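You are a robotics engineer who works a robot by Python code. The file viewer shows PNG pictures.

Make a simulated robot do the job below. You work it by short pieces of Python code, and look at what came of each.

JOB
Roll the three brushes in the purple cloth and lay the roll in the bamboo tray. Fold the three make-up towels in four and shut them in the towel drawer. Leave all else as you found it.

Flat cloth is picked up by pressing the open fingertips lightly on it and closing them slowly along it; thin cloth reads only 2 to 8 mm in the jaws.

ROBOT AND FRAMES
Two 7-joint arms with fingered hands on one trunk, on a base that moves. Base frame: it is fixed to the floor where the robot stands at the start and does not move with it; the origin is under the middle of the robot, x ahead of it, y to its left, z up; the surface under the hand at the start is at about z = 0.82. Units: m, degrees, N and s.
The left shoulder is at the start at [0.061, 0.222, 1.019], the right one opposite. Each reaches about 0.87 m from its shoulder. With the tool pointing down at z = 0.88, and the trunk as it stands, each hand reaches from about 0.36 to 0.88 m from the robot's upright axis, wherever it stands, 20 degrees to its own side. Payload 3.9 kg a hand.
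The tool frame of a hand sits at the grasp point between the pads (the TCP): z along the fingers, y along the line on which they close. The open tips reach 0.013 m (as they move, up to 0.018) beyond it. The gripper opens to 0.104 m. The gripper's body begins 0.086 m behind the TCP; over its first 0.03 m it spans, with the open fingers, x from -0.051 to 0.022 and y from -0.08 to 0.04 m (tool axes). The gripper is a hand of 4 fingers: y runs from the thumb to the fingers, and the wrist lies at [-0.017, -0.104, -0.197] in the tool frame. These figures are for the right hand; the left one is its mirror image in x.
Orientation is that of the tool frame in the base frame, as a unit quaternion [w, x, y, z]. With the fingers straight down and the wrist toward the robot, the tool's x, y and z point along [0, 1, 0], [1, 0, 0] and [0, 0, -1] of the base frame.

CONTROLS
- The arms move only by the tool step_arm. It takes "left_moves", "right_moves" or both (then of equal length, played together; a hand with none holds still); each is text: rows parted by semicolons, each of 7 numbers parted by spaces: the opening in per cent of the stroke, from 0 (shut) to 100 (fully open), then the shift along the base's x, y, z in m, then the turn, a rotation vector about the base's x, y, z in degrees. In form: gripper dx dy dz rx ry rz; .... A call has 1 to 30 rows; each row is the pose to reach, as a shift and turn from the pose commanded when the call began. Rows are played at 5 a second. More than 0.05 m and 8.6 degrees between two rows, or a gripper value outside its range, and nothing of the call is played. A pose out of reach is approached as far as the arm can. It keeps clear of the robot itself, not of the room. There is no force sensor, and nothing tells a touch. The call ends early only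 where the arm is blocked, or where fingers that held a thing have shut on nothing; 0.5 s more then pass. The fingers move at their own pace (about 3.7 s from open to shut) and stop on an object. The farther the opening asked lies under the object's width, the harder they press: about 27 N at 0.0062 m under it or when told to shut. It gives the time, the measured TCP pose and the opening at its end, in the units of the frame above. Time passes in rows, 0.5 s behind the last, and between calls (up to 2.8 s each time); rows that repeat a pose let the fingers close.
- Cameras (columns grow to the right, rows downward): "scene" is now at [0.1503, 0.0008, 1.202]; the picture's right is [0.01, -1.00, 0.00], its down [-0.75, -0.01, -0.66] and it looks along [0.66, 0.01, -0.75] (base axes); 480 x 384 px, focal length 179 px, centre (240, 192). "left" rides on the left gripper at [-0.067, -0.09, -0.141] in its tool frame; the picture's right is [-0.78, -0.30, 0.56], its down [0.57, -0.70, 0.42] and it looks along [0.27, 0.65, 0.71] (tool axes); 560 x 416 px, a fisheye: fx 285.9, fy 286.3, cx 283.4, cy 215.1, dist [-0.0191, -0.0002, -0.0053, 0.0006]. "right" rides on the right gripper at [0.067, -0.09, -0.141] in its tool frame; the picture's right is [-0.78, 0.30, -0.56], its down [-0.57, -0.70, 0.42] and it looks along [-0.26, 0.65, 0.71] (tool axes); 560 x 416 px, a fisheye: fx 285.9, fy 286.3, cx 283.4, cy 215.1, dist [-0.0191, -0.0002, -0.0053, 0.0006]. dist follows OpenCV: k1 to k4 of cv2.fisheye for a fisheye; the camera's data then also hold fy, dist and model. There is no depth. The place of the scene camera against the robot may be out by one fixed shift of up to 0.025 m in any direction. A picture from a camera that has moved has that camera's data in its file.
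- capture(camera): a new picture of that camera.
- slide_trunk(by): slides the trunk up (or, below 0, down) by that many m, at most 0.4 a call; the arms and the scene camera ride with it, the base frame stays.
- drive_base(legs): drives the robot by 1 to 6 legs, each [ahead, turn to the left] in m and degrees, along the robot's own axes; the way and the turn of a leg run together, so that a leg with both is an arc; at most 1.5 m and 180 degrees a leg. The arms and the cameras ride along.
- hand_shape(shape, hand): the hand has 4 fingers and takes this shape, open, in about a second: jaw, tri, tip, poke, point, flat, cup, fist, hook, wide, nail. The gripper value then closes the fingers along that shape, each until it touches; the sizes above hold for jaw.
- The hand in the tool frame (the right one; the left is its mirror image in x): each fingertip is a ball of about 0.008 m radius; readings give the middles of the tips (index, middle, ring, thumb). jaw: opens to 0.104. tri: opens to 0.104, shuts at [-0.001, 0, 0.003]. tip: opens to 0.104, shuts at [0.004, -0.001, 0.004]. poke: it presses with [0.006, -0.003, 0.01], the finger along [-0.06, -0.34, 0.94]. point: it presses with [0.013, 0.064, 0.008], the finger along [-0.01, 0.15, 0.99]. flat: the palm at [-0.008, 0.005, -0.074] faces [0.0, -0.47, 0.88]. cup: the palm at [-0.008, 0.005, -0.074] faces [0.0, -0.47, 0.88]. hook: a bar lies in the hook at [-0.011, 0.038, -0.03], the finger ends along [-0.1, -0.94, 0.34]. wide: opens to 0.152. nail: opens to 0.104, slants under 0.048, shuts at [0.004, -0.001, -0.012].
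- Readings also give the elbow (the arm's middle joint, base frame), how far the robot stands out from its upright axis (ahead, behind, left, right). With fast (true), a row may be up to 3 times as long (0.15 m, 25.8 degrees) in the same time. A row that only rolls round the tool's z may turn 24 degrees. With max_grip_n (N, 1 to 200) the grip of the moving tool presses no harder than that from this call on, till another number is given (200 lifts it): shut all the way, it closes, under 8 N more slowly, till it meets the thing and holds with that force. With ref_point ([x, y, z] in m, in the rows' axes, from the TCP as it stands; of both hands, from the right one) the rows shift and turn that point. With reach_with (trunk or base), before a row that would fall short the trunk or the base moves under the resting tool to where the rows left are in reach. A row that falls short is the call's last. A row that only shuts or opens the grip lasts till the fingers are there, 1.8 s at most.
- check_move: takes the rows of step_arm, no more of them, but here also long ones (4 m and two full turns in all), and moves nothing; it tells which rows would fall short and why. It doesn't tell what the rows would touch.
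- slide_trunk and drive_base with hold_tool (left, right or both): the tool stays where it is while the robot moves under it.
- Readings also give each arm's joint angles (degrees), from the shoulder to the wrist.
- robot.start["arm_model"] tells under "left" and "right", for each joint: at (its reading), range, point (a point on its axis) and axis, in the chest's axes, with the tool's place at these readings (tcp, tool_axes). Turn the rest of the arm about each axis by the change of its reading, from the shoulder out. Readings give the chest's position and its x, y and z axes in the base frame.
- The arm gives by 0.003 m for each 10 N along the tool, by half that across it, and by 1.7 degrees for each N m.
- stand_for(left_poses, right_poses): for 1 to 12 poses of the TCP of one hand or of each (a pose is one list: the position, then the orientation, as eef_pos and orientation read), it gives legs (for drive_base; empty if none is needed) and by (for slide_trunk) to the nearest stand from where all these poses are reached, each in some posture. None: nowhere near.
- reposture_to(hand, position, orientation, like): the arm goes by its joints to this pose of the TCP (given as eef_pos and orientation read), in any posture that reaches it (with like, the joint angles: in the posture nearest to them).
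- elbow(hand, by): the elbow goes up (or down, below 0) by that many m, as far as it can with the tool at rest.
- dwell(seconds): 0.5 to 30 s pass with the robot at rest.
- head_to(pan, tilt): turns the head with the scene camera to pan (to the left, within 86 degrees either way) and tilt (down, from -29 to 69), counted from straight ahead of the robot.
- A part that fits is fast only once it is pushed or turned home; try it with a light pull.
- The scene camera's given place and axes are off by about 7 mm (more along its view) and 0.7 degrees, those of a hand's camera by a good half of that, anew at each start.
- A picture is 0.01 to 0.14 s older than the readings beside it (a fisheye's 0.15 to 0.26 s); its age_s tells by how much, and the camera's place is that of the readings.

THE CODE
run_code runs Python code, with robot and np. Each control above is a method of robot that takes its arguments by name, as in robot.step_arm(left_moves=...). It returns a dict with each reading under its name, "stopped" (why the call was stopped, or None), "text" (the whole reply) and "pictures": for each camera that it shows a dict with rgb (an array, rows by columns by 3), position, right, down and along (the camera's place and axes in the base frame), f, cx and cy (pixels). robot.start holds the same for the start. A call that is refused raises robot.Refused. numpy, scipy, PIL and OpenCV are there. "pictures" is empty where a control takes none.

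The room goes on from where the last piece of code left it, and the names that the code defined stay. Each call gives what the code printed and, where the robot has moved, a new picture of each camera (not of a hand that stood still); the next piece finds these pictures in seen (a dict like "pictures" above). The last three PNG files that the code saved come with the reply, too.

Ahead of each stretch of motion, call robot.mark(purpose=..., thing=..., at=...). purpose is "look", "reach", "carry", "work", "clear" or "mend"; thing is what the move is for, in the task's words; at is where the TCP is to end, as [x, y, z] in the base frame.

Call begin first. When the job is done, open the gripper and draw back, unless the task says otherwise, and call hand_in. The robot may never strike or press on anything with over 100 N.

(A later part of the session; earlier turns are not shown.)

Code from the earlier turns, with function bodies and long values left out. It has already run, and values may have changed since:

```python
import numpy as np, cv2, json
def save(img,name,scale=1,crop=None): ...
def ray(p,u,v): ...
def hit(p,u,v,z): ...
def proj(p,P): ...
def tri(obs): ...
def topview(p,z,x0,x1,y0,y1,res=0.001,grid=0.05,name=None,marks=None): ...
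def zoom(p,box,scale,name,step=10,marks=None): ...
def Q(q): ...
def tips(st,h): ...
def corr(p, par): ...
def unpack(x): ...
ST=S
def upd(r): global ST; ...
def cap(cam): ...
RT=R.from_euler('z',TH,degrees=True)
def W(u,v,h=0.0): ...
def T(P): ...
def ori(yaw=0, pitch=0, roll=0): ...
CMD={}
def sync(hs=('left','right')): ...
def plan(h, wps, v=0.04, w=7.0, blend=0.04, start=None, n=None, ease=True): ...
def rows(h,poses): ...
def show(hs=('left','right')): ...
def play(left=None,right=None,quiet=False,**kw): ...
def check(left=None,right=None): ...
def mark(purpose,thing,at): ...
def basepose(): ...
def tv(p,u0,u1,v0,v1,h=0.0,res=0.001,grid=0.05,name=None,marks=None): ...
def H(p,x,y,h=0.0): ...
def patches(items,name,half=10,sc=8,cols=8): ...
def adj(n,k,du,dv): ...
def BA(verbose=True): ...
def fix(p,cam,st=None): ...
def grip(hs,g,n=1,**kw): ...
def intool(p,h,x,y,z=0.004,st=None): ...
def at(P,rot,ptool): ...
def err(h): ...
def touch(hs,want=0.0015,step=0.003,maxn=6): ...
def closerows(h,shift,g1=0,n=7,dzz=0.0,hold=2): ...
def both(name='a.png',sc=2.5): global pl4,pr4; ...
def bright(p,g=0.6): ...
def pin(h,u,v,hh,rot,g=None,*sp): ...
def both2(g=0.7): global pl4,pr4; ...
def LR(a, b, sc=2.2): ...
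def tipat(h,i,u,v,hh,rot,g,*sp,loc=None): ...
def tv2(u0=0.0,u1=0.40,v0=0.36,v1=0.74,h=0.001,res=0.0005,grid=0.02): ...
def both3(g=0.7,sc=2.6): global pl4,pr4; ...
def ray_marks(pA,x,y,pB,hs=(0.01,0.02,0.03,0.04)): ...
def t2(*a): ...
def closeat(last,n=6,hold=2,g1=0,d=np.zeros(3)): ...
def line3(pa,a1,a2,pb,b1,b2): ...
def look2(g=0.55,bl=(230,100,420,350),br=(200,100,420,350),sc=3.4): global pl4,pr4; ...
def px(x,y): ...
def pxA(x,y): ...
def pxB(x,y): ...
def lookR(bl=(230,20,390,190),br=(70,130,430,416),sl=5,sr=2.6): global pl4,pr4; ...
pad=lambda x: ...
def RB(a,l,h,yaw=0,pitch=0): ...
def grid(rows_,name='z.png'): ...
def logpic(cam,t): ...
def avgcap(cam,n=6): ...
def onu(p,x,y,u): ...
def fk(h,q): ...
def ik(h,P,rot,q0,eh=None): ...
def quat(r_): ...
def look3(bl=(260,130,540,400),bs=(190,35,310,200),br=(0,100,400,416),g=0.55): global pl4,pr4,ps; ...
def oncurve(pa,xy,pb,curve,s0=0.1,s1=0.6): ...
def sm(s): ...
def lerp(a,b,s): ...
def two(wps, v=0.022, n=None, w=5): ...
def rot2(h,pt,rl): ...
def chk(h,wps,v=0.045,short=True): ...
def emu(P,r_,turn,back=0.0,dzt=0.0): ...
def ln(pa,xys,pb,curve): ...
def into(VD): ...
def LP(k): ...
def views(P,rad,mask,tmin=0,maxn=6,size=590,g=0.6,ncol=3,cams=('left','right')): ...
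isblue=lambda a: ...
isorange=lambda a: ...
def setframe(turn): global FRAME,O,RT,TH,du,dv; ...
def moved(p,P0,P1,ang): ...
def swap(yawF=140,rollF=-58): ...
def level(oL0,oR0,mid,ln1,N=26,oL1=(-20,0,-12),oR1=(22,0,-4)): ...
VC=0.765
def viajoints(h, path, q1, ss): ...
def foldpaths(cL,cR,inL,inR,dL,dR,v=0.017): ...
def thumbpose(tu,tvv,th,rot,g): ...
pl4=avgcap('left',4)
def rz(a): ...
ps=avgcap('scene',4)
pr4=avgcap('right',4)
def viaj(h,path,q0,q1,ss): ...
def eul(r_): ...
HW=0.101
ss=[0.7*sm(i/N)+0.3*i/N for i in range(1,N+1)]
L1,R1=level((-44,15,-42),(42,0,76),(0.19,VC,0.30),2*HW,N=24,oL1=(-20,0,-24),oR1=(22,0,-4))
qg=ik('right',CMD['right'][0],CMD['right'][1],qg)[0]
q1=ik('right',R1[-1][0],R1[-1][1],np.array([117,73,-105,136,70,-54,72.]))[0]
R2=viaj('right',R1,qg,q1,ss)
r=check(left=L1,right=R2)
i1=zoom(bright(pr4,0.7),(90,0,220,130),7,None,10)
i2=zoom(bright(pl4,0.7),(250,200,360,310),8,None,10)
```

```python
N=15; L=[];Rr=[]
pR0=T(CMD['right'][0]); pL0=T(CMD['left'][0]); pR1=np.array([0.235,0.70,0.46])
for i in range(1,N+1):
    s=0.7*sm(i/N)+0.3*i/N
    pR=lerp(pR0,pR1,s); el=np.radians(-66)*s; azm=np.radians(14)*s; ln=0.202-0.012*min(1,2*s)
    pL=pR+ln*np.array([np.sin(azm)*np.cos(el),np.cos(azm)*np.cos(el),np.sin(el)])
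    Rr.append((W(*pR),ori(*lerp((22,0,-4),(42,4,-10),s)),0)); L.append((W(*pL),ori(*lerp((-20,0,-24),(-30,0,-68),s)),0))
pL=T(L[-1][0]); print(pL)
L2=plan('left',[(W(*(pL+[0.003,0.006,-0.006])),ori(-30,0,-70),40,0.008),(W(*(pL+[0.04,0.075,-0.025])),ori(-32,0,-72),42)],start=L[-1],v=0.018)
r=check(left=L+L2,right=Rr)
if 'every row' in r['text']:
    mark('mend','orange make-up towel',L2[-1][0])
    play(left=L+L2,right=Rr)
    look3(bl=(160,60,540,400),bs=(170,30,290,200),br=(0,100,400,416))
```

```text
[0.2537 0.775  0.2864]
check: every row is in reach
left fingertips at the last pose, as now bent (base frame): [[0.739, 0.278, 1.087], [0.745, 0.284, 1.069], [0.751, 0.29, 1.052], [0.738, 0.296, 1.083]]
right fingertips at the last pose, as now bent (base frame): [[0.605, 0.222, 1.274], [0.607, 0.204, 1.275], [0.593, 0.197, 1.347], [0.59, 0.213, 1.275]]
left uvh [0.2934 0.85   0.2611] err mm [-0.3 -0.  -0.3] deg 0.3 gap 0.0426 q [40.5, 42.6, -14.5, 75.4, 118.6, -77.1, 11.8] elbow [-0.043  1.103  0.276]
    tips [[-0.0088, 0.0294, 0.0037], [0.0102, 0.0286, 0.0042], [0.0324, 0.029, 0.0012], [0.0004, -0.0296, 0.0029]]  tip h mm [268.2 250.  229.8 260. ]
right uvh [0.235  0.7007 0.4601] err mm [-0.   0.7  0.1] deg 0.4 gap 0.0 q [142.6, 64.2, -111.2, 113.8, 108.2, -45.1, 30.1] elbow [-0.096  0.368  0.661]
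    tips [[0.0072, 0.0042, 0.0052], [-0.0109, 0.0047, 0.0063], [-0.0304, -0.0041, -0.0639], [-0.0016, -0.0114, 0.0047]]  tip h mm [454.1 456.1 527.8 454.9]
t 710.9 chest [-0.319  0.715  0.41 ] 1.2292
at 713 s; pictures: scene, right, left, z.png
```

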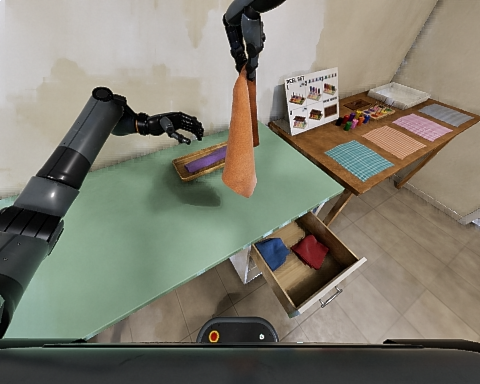

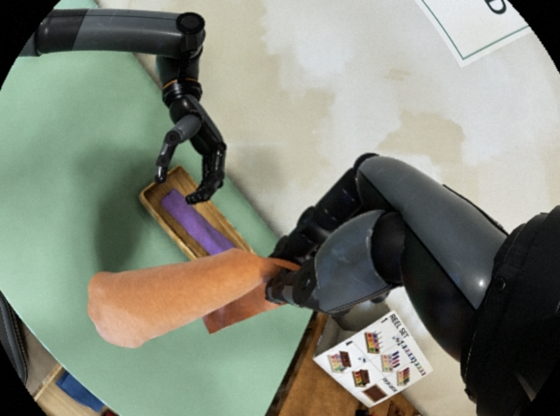

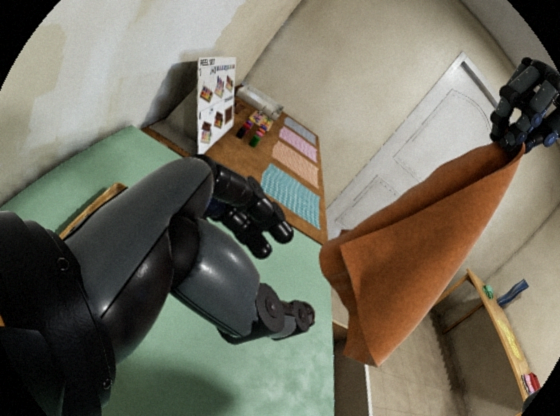

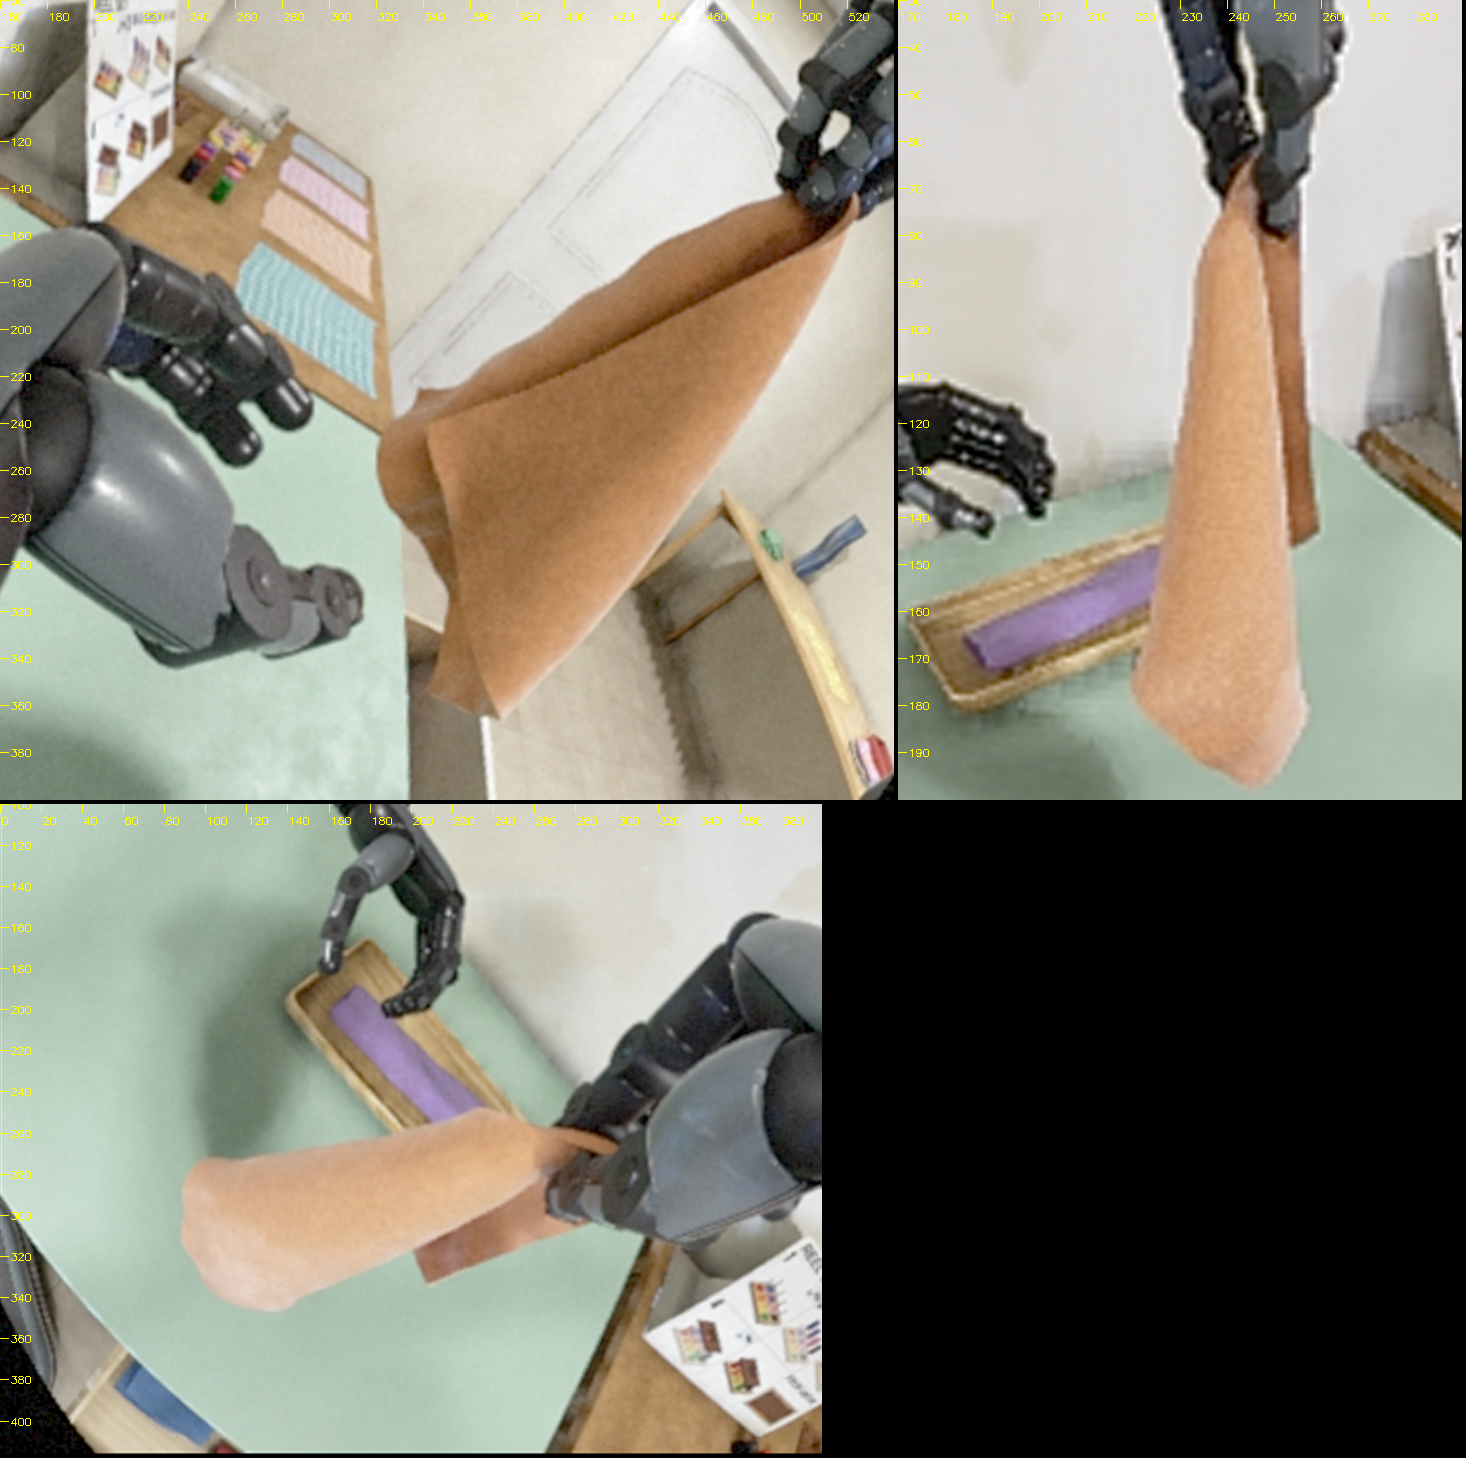

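```python
ps=avgcap('scene',3); pl4=avgcap('left',3); pr4=avgcap('right',3)
Pp=np.array(ST['right_eef_pos'])
for nm,xy in [('K1',(342,240)),('fold',(372,365)),('mid',(355,295))]:
    print(nm)
    for s in np.arange(0.25,0.38,0.015):
        P=np.array(pl4['position'])+ray(pl4,*xy)*s; print('  ',round(s,3),T(P).round(3),np.round(proj(ps,P),1),np.round(proj(pr4,P)),round(np.linalg.norm(P-Pp),3))
for o in [(100,4,-10),(110,4,-20),(110,4,-35)]:
    w=[(W(0.235,0.70,0.46),ori(*o),0)]
    print(o,chk('right',w+[(W(0.19,0.66,0.30),ori(22,0,-4),0)]),ik('right',w[-1][0],w[-1][1],np.array(ST['right_joint angles'],float))[0].round(0))
zoom(bright(pl4,0.6),(300,190,420,380),5,'z.png',10)
```

```text
K1
   0.25 [0.288 0.767 0.269] [222.4 136. ] [188. 248.] 0.209
   0.265 [0.288 0.753 0.263] [227.  137.7] [189. 260.] 0.211
   0.28 [0.289 0.739 0.257] [231.6 139.4] [190. 271.] 0.214
   0.295 [0.289 0.726 0.251] [236.1 141. ] [192. 282.] 0.218
   0.31 [0.29  0.712 0.245] [240.5 142.6] [193. 293.] 0.222
   0.325 [0.29  0.698 0.239] [244.8 144.2] [194. 303.] 0.228
   0.34 [0.291 0.684 0.233] [249.1 145.7] [196. 313.] 0.235
   0.355 [0.291 0.671 0.227] [253.3 147.3] [197. 323.] 0.242
   0.37 [0.292 0.657 0.221] [257.4 148.8] [199. 332.] 0.25
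fold
   0.25 [0.191 0.807 0.231] [206.6 167.1] [104. 235.] 0.256
   0.265 [0.186 0.796 0.223] [210.7 170.6] [101. 246.] 0.26
   0.28 [0.18  0.785 0.215] [214.8 174.1] [ 98. 257.] 0.265
   0.295 [0.175 0.774 0.206] [218.8 177.5] [ 95. 267.] 0.271
   0.31 [0.169 0.762 0.198] [222.8 180.8] [ 92. 278.] 0.277
   0.325 [0.164 0.751 0.19 ] [226.7 184.2] [ 89. 288.] 0.284
   0.34 [0.159 0.74  0.182] [230.6 187.4] [ 87. 298.] 0.291
   0.355 [0.153 0.729 0.173] [234.4 190.7] [ 85. 307.] 0.3
   0.37 [0.148 0.717 0.165] [238.2 193.9] [ 83. 317.] 0.308
mid
   0.25 [0.245 0.78  0.249] [217.5 150.3] [150. 247.] 0.226
   0.265 [0.243 0.767 0.241] [222.  152.8] [150. 259.] 0.228
   0.28 [0.241 0.754 0.234] [226.5 155.2] [149. 270.] 0.232
   0.295 [0.239 0.741 0.227] [230.8 157.6] [148. 281.] 0.237
   0.31 [0.237 0.728 0.22 ] [235.1 160. ] [148. 292.] 0.242
   0.325 [0.234 0.715 0.212] [239.4 162.3] [147. 303.] 0.248
   0.34 [0.232 0.702 0.205] [243.5 164.6] [147. 313.] 0.255
   0.355 [0.23  0.689 0.198] [247.6 166.8] [147. 323.] 0.263
   0.37 [0.228 0.676 0.191] [251.7 169.1] [147. 333.] 0.271
(100, 4, -10) (22, 'every row is in reach') [113.  61. -78.  89. 142. -68. -51.]
(110, 4, -20) (25, 'every row is in reach') [110.  64. -76.  92. 143. -66. -64.]
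(110, 4, -35) (26, 'every row is in reach') [110.  73. -77. 107. 138. -50. -69.]
at 716 s; pictures: scene, z.png
```

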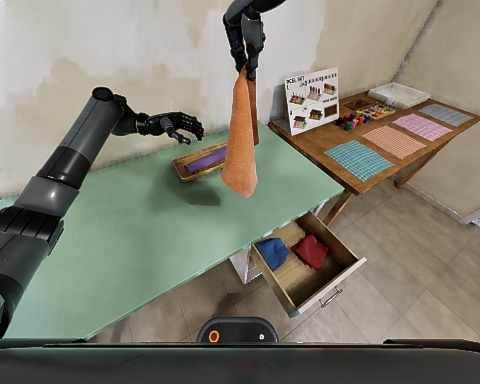

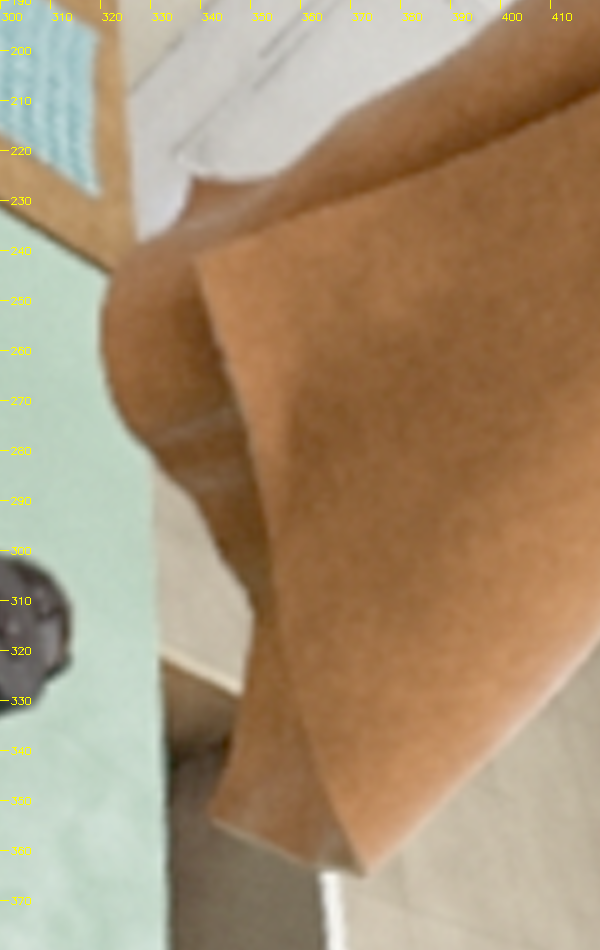

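```python
Rr=plan('right',[(W(0.24,0.705,0.46),ori(124,4,-12),0)],w=6)
L=plan('left',[(W(0.285,0.83,0.255),ori(-31,0,-72),40)],n=len(Rr))
r=check(left=L,right=Rr); print(chk('right',[(W(0.24,0.705,0.46),ori(124,4,-12),0),(W(0.19,0.66,0.30),ori(22,0,-4),0)]))
if 'every row' in r['text']:
    mark('mend','orange make-up towel',Rr[-1][0])
    play(left=L,right=Rr)
    look3(bl=(220,120,500,400),bs=(170,30,290,200),br=(0,100,400,416))
```

```text
check: every row is in reach
left fingertips at the last pose, as now bent (base frame): [[0.725, 0.252, 1.081], [0.731, 0.254, 1.062], [0.74, 0.257, 1.043], [0.71, 0.31, 1.073]]
right fingertips at the last pose, as now bent (base frame): [[0.603, 0.221, 1.273], [0.62, 0.219, 1.276], [0.623, 0.206, 1.348], [0.609, 0.205, 1.275]]
(29, 'every row is in reach')
left uvh [0.2849 0.8301 0.2551] err mm [-0.1  0.1  0.1] deg 0.2 gap 0.0416 q [38.0, 43.2, -16.3, 80.6, 118.8, -72.1, 13.3] elbow [-0.052  1.107  0.269]
    tips [[-0.0087, 0.0282, 0.0042], [0.0102, 0.0286, 0.0042], [0.0324, 0.029, 0.0012], [0.0002, -0.0295, 0.0025]]  tip h mm [262.1 244.1 223.9 254.2]
right uvh [0.2407 0.7056 0.4599] err mm [ 0.7  0.6 -0.1] deg 0.5 gap 0.0 q [105.8, 50.2, -67.6, 72.4, 144.0, -87.4, -72.4] elbow [0.015 0.395 0.553]
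    tips [[0.0072, 0.0042, 0.0052], [-0.01, 0.0047, 0.0052], [-0.0304, -0.0041, -0.0639], [0.0, -0.0113, 0.0042]]  tip h mm [453.7 457.2 528.2 455. ]
t 719.1 chest [-0.319  0.715  0.411] 1.2296
at 721 s; pictures: scene, right, left, z.png
```

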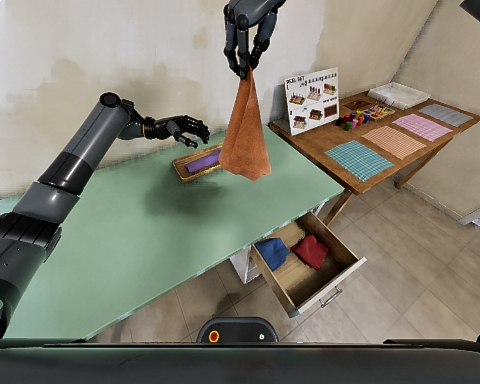

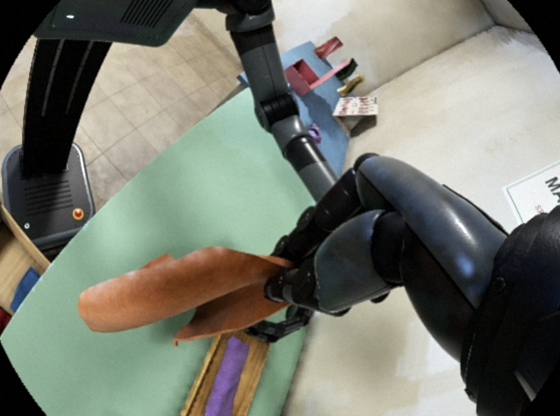

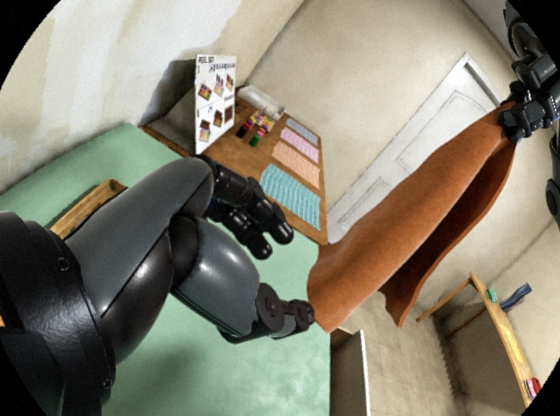

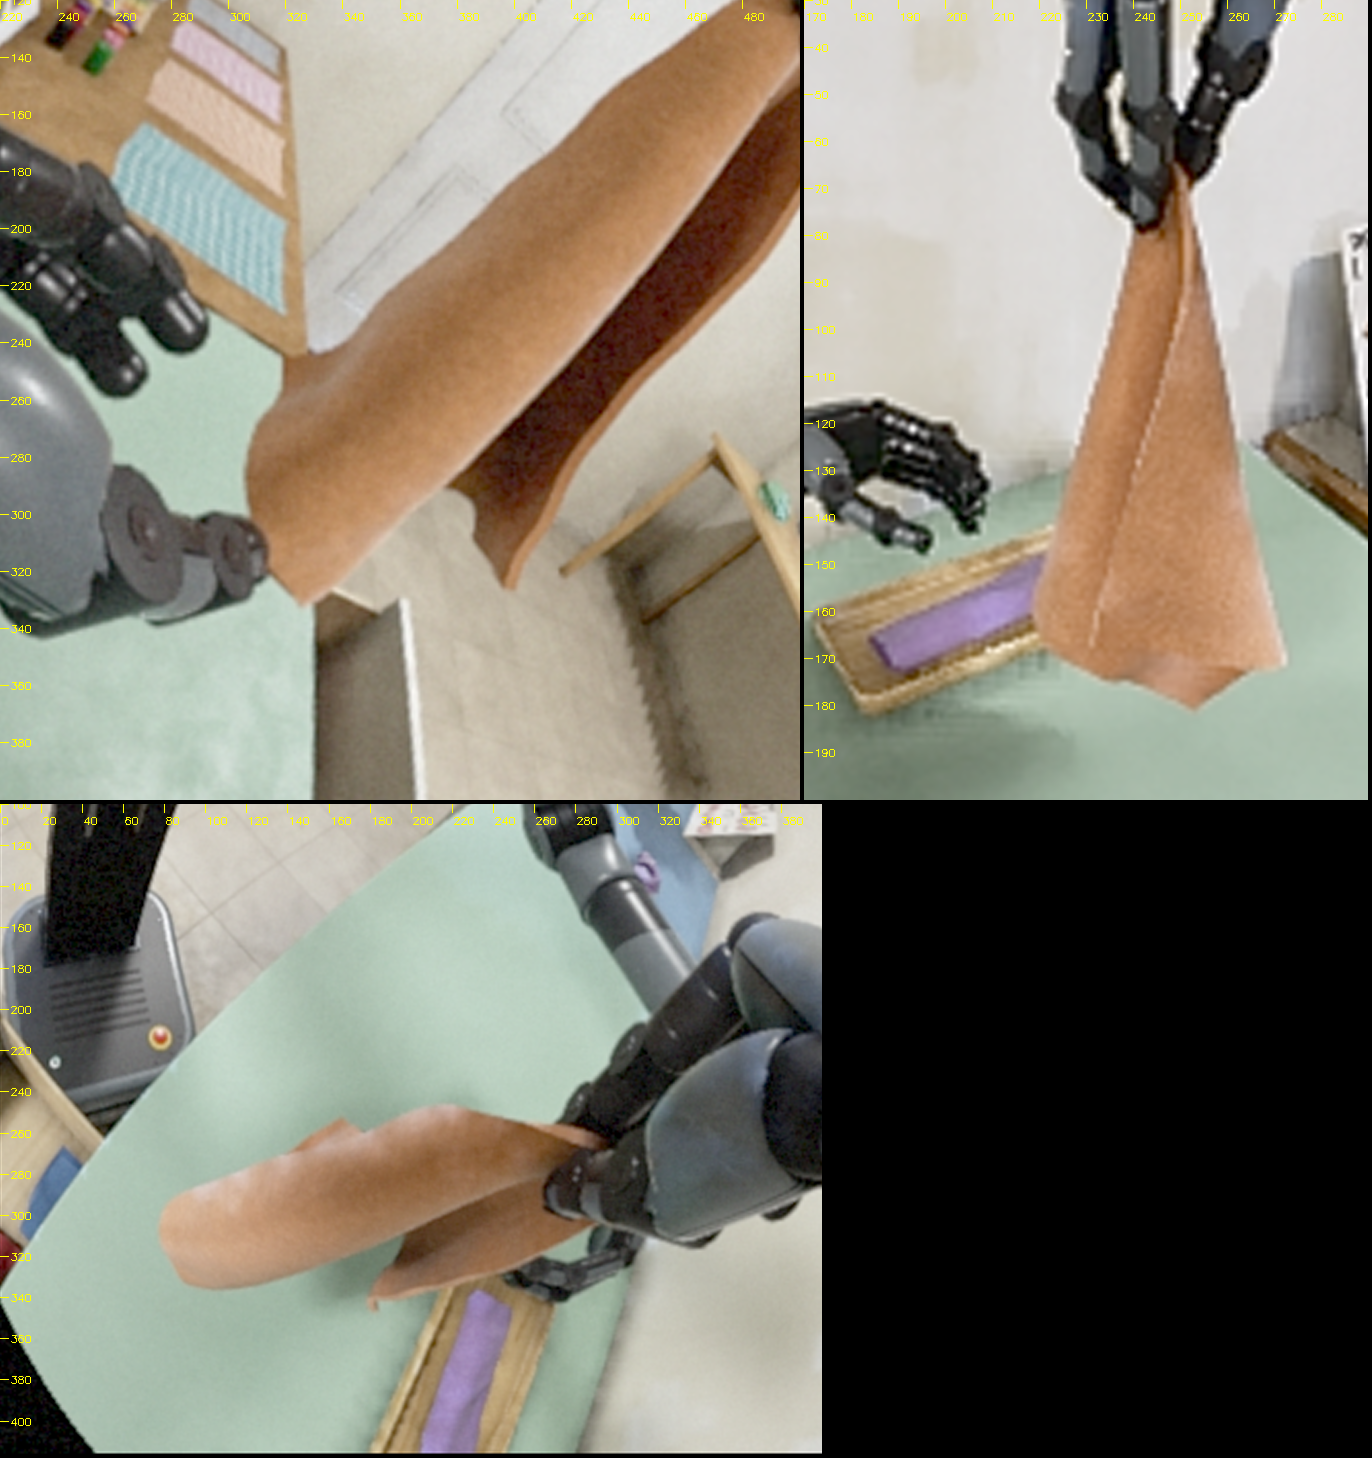

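```python
ps=avgcap('scene',3); pl4=avgcap('left',3); pr4=avgcap('right',3); print(ST['time_s'])
i1=zoom(bright(pl4,0.6),(300,190,470,360),4.5,None,10); i2=zoom(bright(ps,0.8),(210,120,280,190),10,None,5); i3=zoom(bright(pr4,0.7),(60,230,260,360),4,None,10)
grid([[i1,i2],[i3]],'z.png')
```

```text
719.1
at 723 s; pictures: z.png
```

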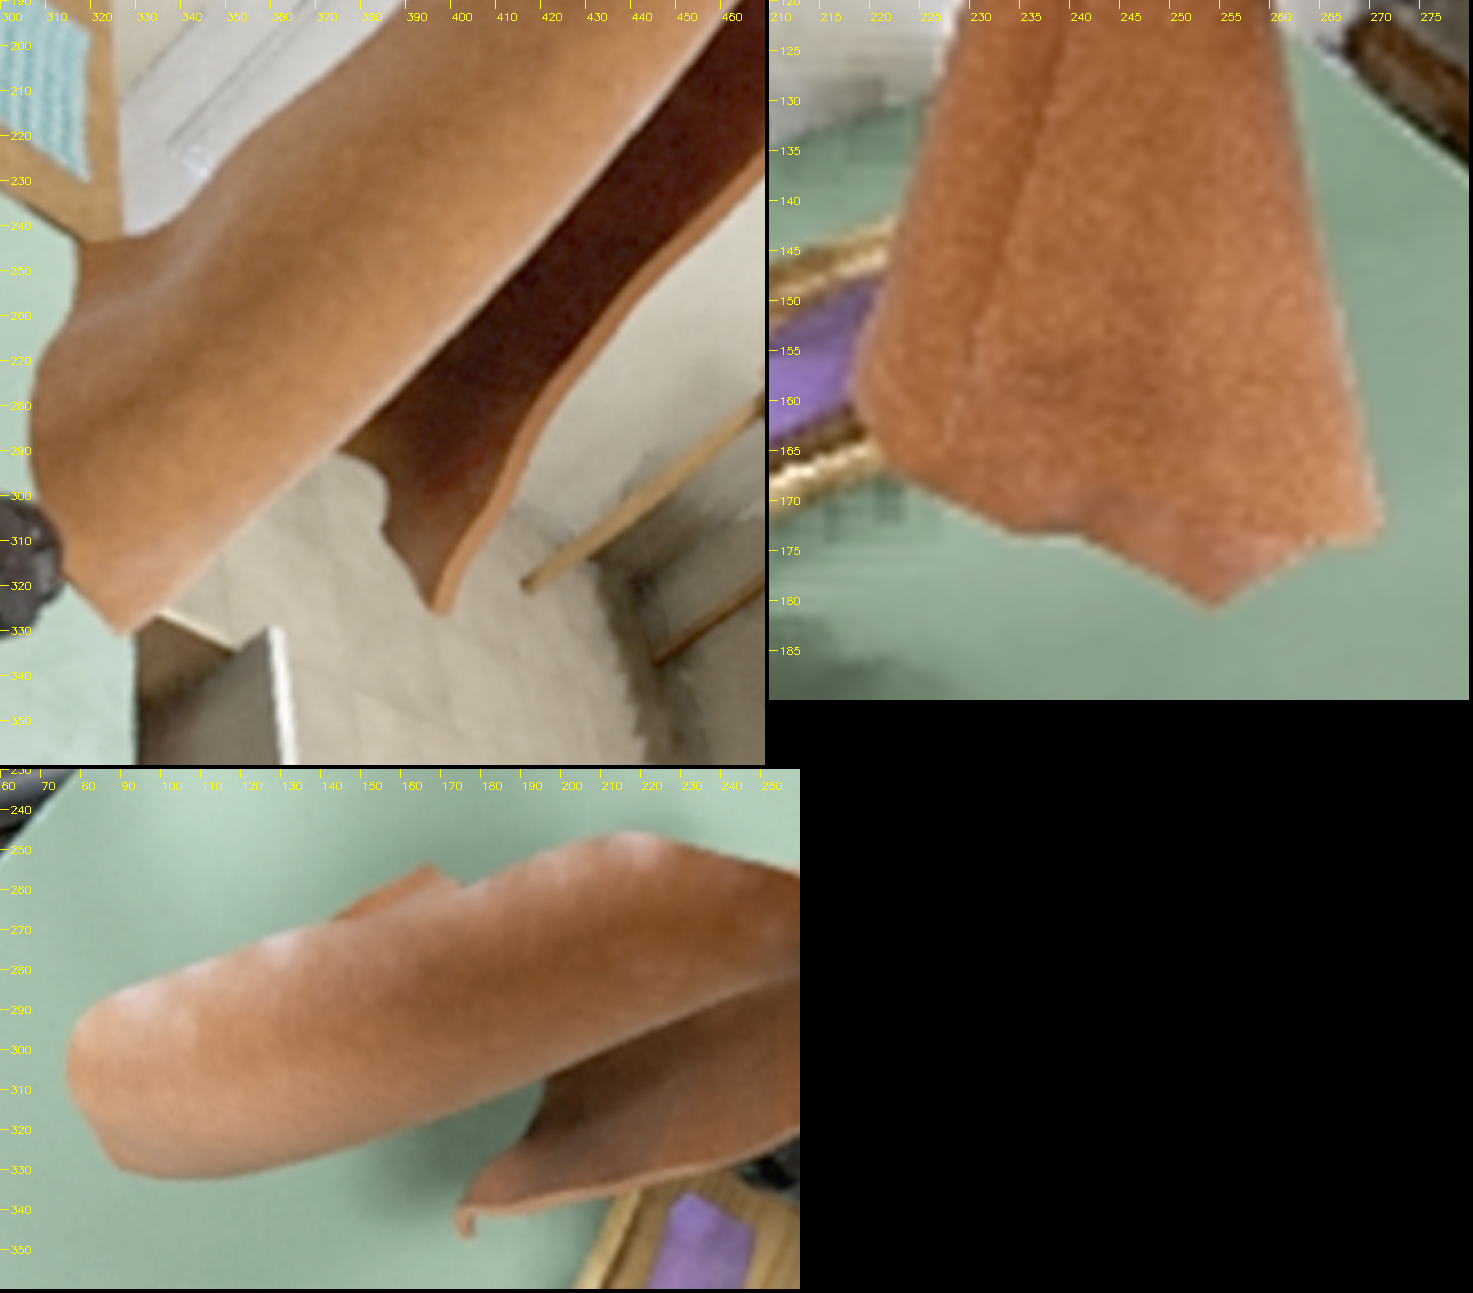

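```python
print('K1',t2((pl4,398,326),(ps,228,165),(pr4,167,254)))
print('K1 l+r',t2((pl4,398,326),(pr4,167,254)))
print('K1 l+s',t2((pl4,398,326),(ps,228,165)))
top=[(398,326),(404,310),(412,296),(420,280),(440,253),(470,226)]
for xy in [(229.5,158),(231,152),(234,140),(237,128)]: print('top',xy,oncurve(ps,xy,pl4,top,0.3,0.7))
side=[(398,326),(391,316),(385,306),(386,298),(380,292),(374,290)]
for xy in [(160,258),(150,263),(142,267)]: print('side',xy,oncurve(pr4,xy,pl4,side,0.2,0.5))
print('fold',t2((ps,271,172),(pr4,80,315)))
print('inner fold',t2((ps,219,160),(pl4,326,331)))
print('low',t2((ps,254,181),(pl4,317,243)),t2((ps,254,181),(pr4,177,346)))
```

```text
K1 (array([0.185 , 0.747 , 0.2475]), array([[ 1.2,  1.6],
       [-0.5, -0.5],
       [-1.2,  1.4]]))
K1 l+r (array([0.1856, 0.7483, 0.2485]), array([[1.4, 1.3],
       [0.1, 1.4]]))
K1 l+s (array([0.1858, 0.7453, 0.2461]), array([[-0.2,  0.9],
       [ 0.2, -0.3]]))
top (229.5, 158) (array([0.1953, 0.7414, 0.2619]), np.float64(0.4388688851473447))
top (231, 152) (array([0.2015, 0.7371, 0.2773]), np.float64(0.4341288550994726))
top (234, 140) (array([0.2102, 0.7286, 0.3088]), np.float64(0.3784389101442036))
top (237, 128) (array([0.2097, 0.7207, 0.343 ]), np.float64(0.16730078993996206))
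side (160, 258) (array([0.1854, 0.7393, 0.244 ]), np.float64(0.2005732817293683))
side (150, 263) (array([0.1868, 0.726 , 0.2375]), np.float64(0.30338688054540675))
side (142, 267) (array([0.1879, 0.7151, 0.2326]), np.float64(0.24404952167246213))
fold (array([0.2156, 0.6179, 0.1915]), array([[-0.4, -0.1],
       [-0.9, -0. ]]))
inner fold (array([0.2343, 0.7801, 0.2156]), array([[-1. ,  1.4],
       [ 1.4, -6. ]]))
low (array([0.2742, 0.6503, 0.153 ]), array([[  4. , -13.1],
       [ -2.7,  35. ]])) (array([0.2833, 0.7041, 0.135 ]), array([[-11.6, -11.2],
       [-35.8,  -7.3]]))
at 723 s; pictures: none, as the robot has not moved
```

```python
Pg=np.array([0.195,0.726,0.2545])
for o in [(8,-6,-68),(0,-6,-68),(14,-6,-66)]:
    rg=ori(*o); zz=RT.inv().apply(rg.apply([0,0,1])); 
    w=[(W(0.235,0.845,0.27),ori(*lerp((-31,0,-72),o,0.5)),34),(W(*(Pg-0.075*zz)),rg,32),(W(*Pg),rg,30)]
    print(o,zz.round(2),RT.inv().apply(rg.apply([0,1,0])).round(2),chk('left',w+[(W(0.19,0.87,0.30),ori(-20,0,-12),0)]),ik('left',W(*Pg),rg,np.array(ST['left_joint angles'],float))[0].round(0))
```

```text
(8, -6, -68) [ 0.02 -0.93 -0.37] [ 1.    0.04 -0.04] (17, 'every row is in reach') [  4.  16. -17. 133.  40. -61.  64.]
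(0, -6, -68) [-0.1  -0.92 -0.37] [ 0.99 -0.1  -0.04] (16, 'every row is in reach') [  9.  26. -16. 130.  55. -58.  60.]
(14, -6, -66) [ 0.12 -0.91 -0.4 ] [ 0.99  0.15 -0.04] (18, 'every row is in reach') [  2.  11. -20. 135.  27. -63.  67.]
at 723 s; pictures: scene
```

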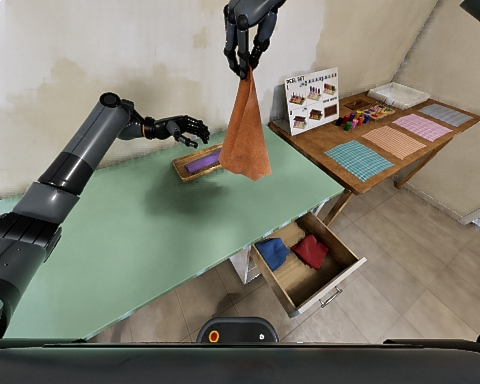

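```python
rg=ori(14,-6,-66); zz=RT.inv().apply(rg.apply([0,0,1]))
L=plan('left',[(W(0.225,0.84,0.275),ori(-5,-3,-69),34),(W(*(Pg-0.065*zz+[-0.004,0,0])),rg,32,0.025),(W(*Pg),rg,30,0.014)],v=0.03)
check(left=L); mark('mend','orange make-up towel',W(*Pg))
play(left=L)
look3(bl=(200,130,460,380),bs=(170,90,290,200),br=(0,150,400,416))
```

```text
check: every row is in reach
left fingertips at the last pose, as now bent (base frame): [[0.607, 0.239, 1.079], [0.611, 0.246, 1.061], [0.616, 0.256, 1.043], [0.56, 0.273, 1.074]]
left uvh [0.1949 0.7254 0.2548] err mm [-0.1 -0.6  0.3] deg 0.3 gap 0.0334 q [11.5, 43.8, -32.1, 135.2, 26.0, -44.1, 97.7] elbow [-0.167  1.123  0.2  ]
    tips [[-0.0093, 0.0244, 0.0035], [0.0109, 0.0241, 0.0037], [0.0317, 0.0242, -0.0008], [-0.0006, -0.0245, 0.0034]]  tip h mm [260.8 242.3 225.1 255. ]
t 725.4 chest [-0.319  0.715  0.41 ] 1.2287
at 727 s; pictures: scene, left, z.png
```

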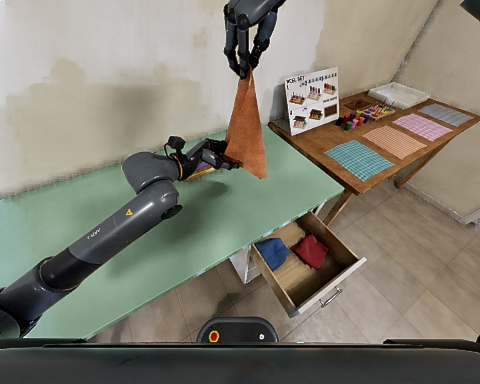

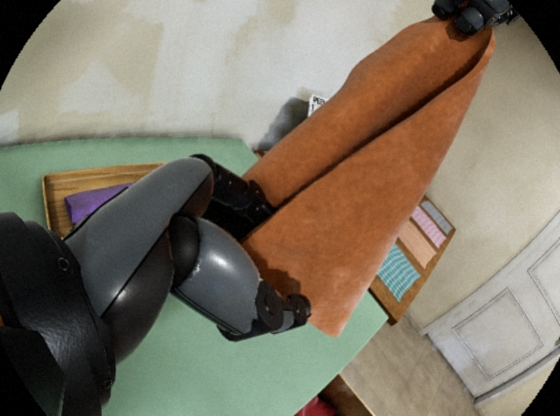

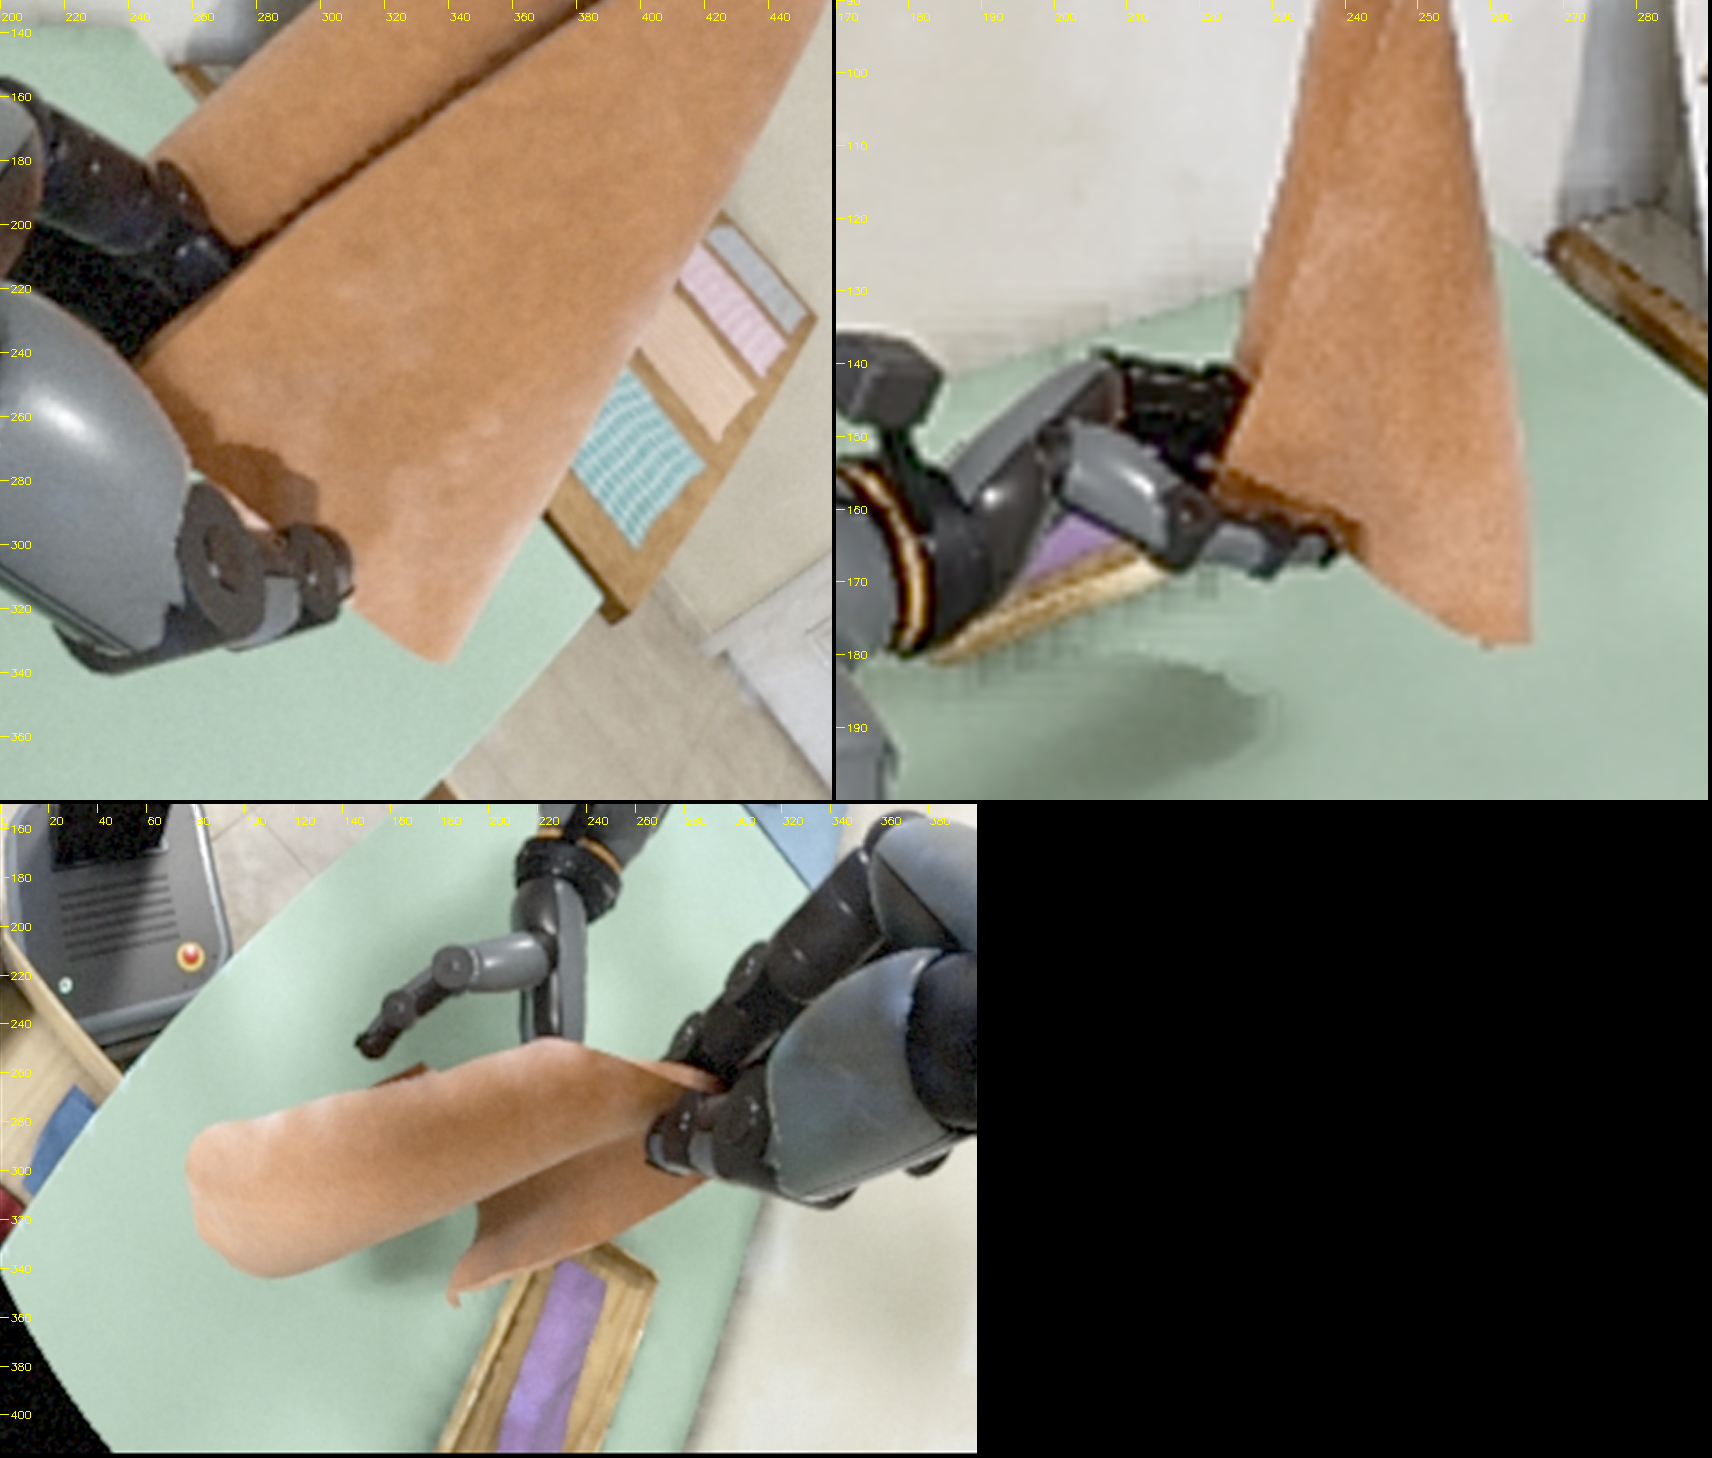

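```python
ps=avgcap('scene',3); pl4=avgcap('left',3); pr4=avgcap('right',3)
def intool(h,X): return CMD[h][1].inv().apply(W(*X)-np.array(ST[h+'_eef_pos'])).round(4)
X,e=t2((pl4,240,250),(ps,221,158),(pr4,174,258)); print(X,e,intool('left',X))
top=[(240,247),(260,228),(280,208),(310,186),(340,166)]
for xy in [(223.5,152),(226,146),(228.5,139),(231,132)]: 
    X,e=oncurve(ps,xy,pl4,top,0.3,0.7); print('top',X.round(3),round(e,1),intool('left',X))
side=[(240,255),(260,278),(285,297),(310,318),(335,335)]
for xy in [(242,169),(248,174),(256,178)]: 
    X,e=oncurve(ps,xy,pl4,side,0.3,0.7); print('side',X.round(3),round(e,1),intool('left',X))
i1=zoom(bright(pl4,0.6),(210,170,370,350),4.5,None,10,marks=[proj(pl4,np.array(ST['left_eef_pos']))]); i2=zoom(bright(ps,0.7),(205,125,275,190),12,None,5,marks=[proj(ps,np.array(ST['left_eef_pos']))])
grid([[i1,i2]],'z.png')
```

```text
[0.196  0.7585 0.2596] [[-0.9  7.9]
 [ 2.3  0.1]
 [ 6.2  0.3]] [ 0.0086  0.0058 -0.0318]
top [0.2   0.757 0.277] 0.3 [-0.0083  0.009  -0.037 ]
top [0.206 0.75  0.292] 0.3 [-0.0254  0.013  -0.0358]
top [0.207 0.742 0.313] 0.2 [-0.0475  0.0117 -0.0375]
top [0.208 0.735 0.332] 3.2 [-0.068   0.0109 -0.0388]
side [0.148 0.707 0.265] 1.9 [-0.0117 -0.0495  0.0066]
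side [0.178 0.69  0.218] 9.4 [ 0.0216 -0.0205  0.0454]
side [0.195 0.664 0.184] 9.4 [ 0.0401 -0.0065  0.0845]
at 729 s; pictures: z.png
```

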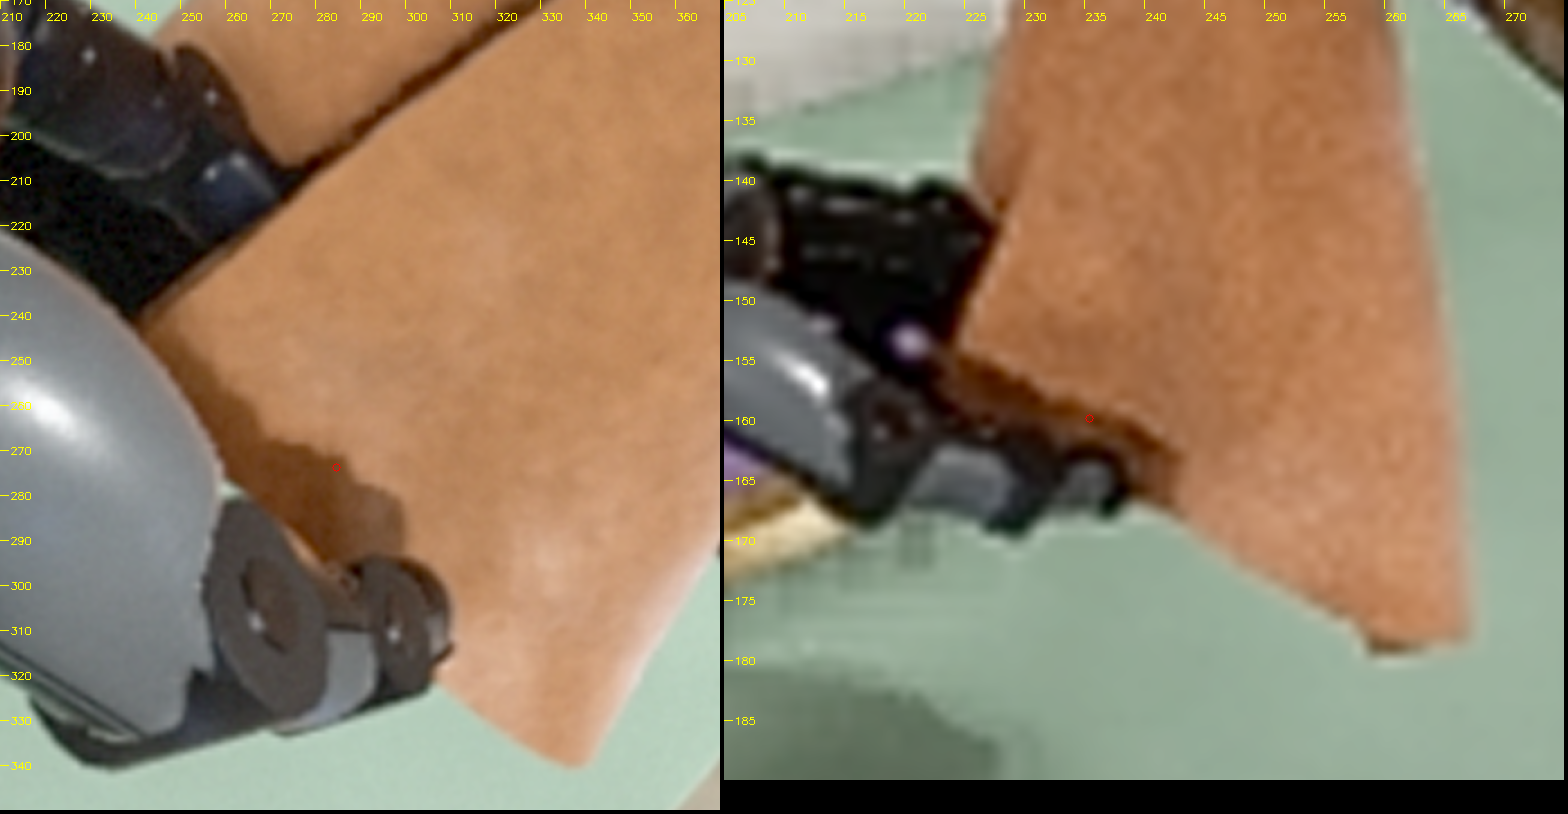

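```python
P0=CMD['left'][0]; d=rg.apply([-0.005,0.002,-0.014])
L=[(P0+d*0.5,rg,28),(P0+d,rg,22),(P0+d,rg,12),(P0+d,rg,0),(P0+d,rg,0)]
play(left=L,max_grip_n=22)
look3(bl=(200,130,460,380),bs=(170,90,290,200),br=(0,150,400,416))
```

```text
STOPPED stopped in row 5 (left hand): the held thing left the tool; the commanded pose is now the measured one
left uvh [0.196  0.7363 0.264 ] err mm [ 0.2 -0.8 -0.6] deg 0.3 gap 0.0 q [11.6, 46.7, -30.2, 136.2, 28.8, -43.6, 98.1] elbow [-0.168  1.134  0.211]
    tips [[-0.0071, 0.0089, 0.0048], [0.0112, 0.0011, 0.0044], [0.029, 0.0009, 0.0016], [-0.0015, -0.0032, 0.0027]]  tip h mm [268.2 251.9 236.8 264.4]
t 733.0 chest [-0.319  0.715  0.41 ] 1.2293
at 735 s; pictures: scene, left, z.png
```

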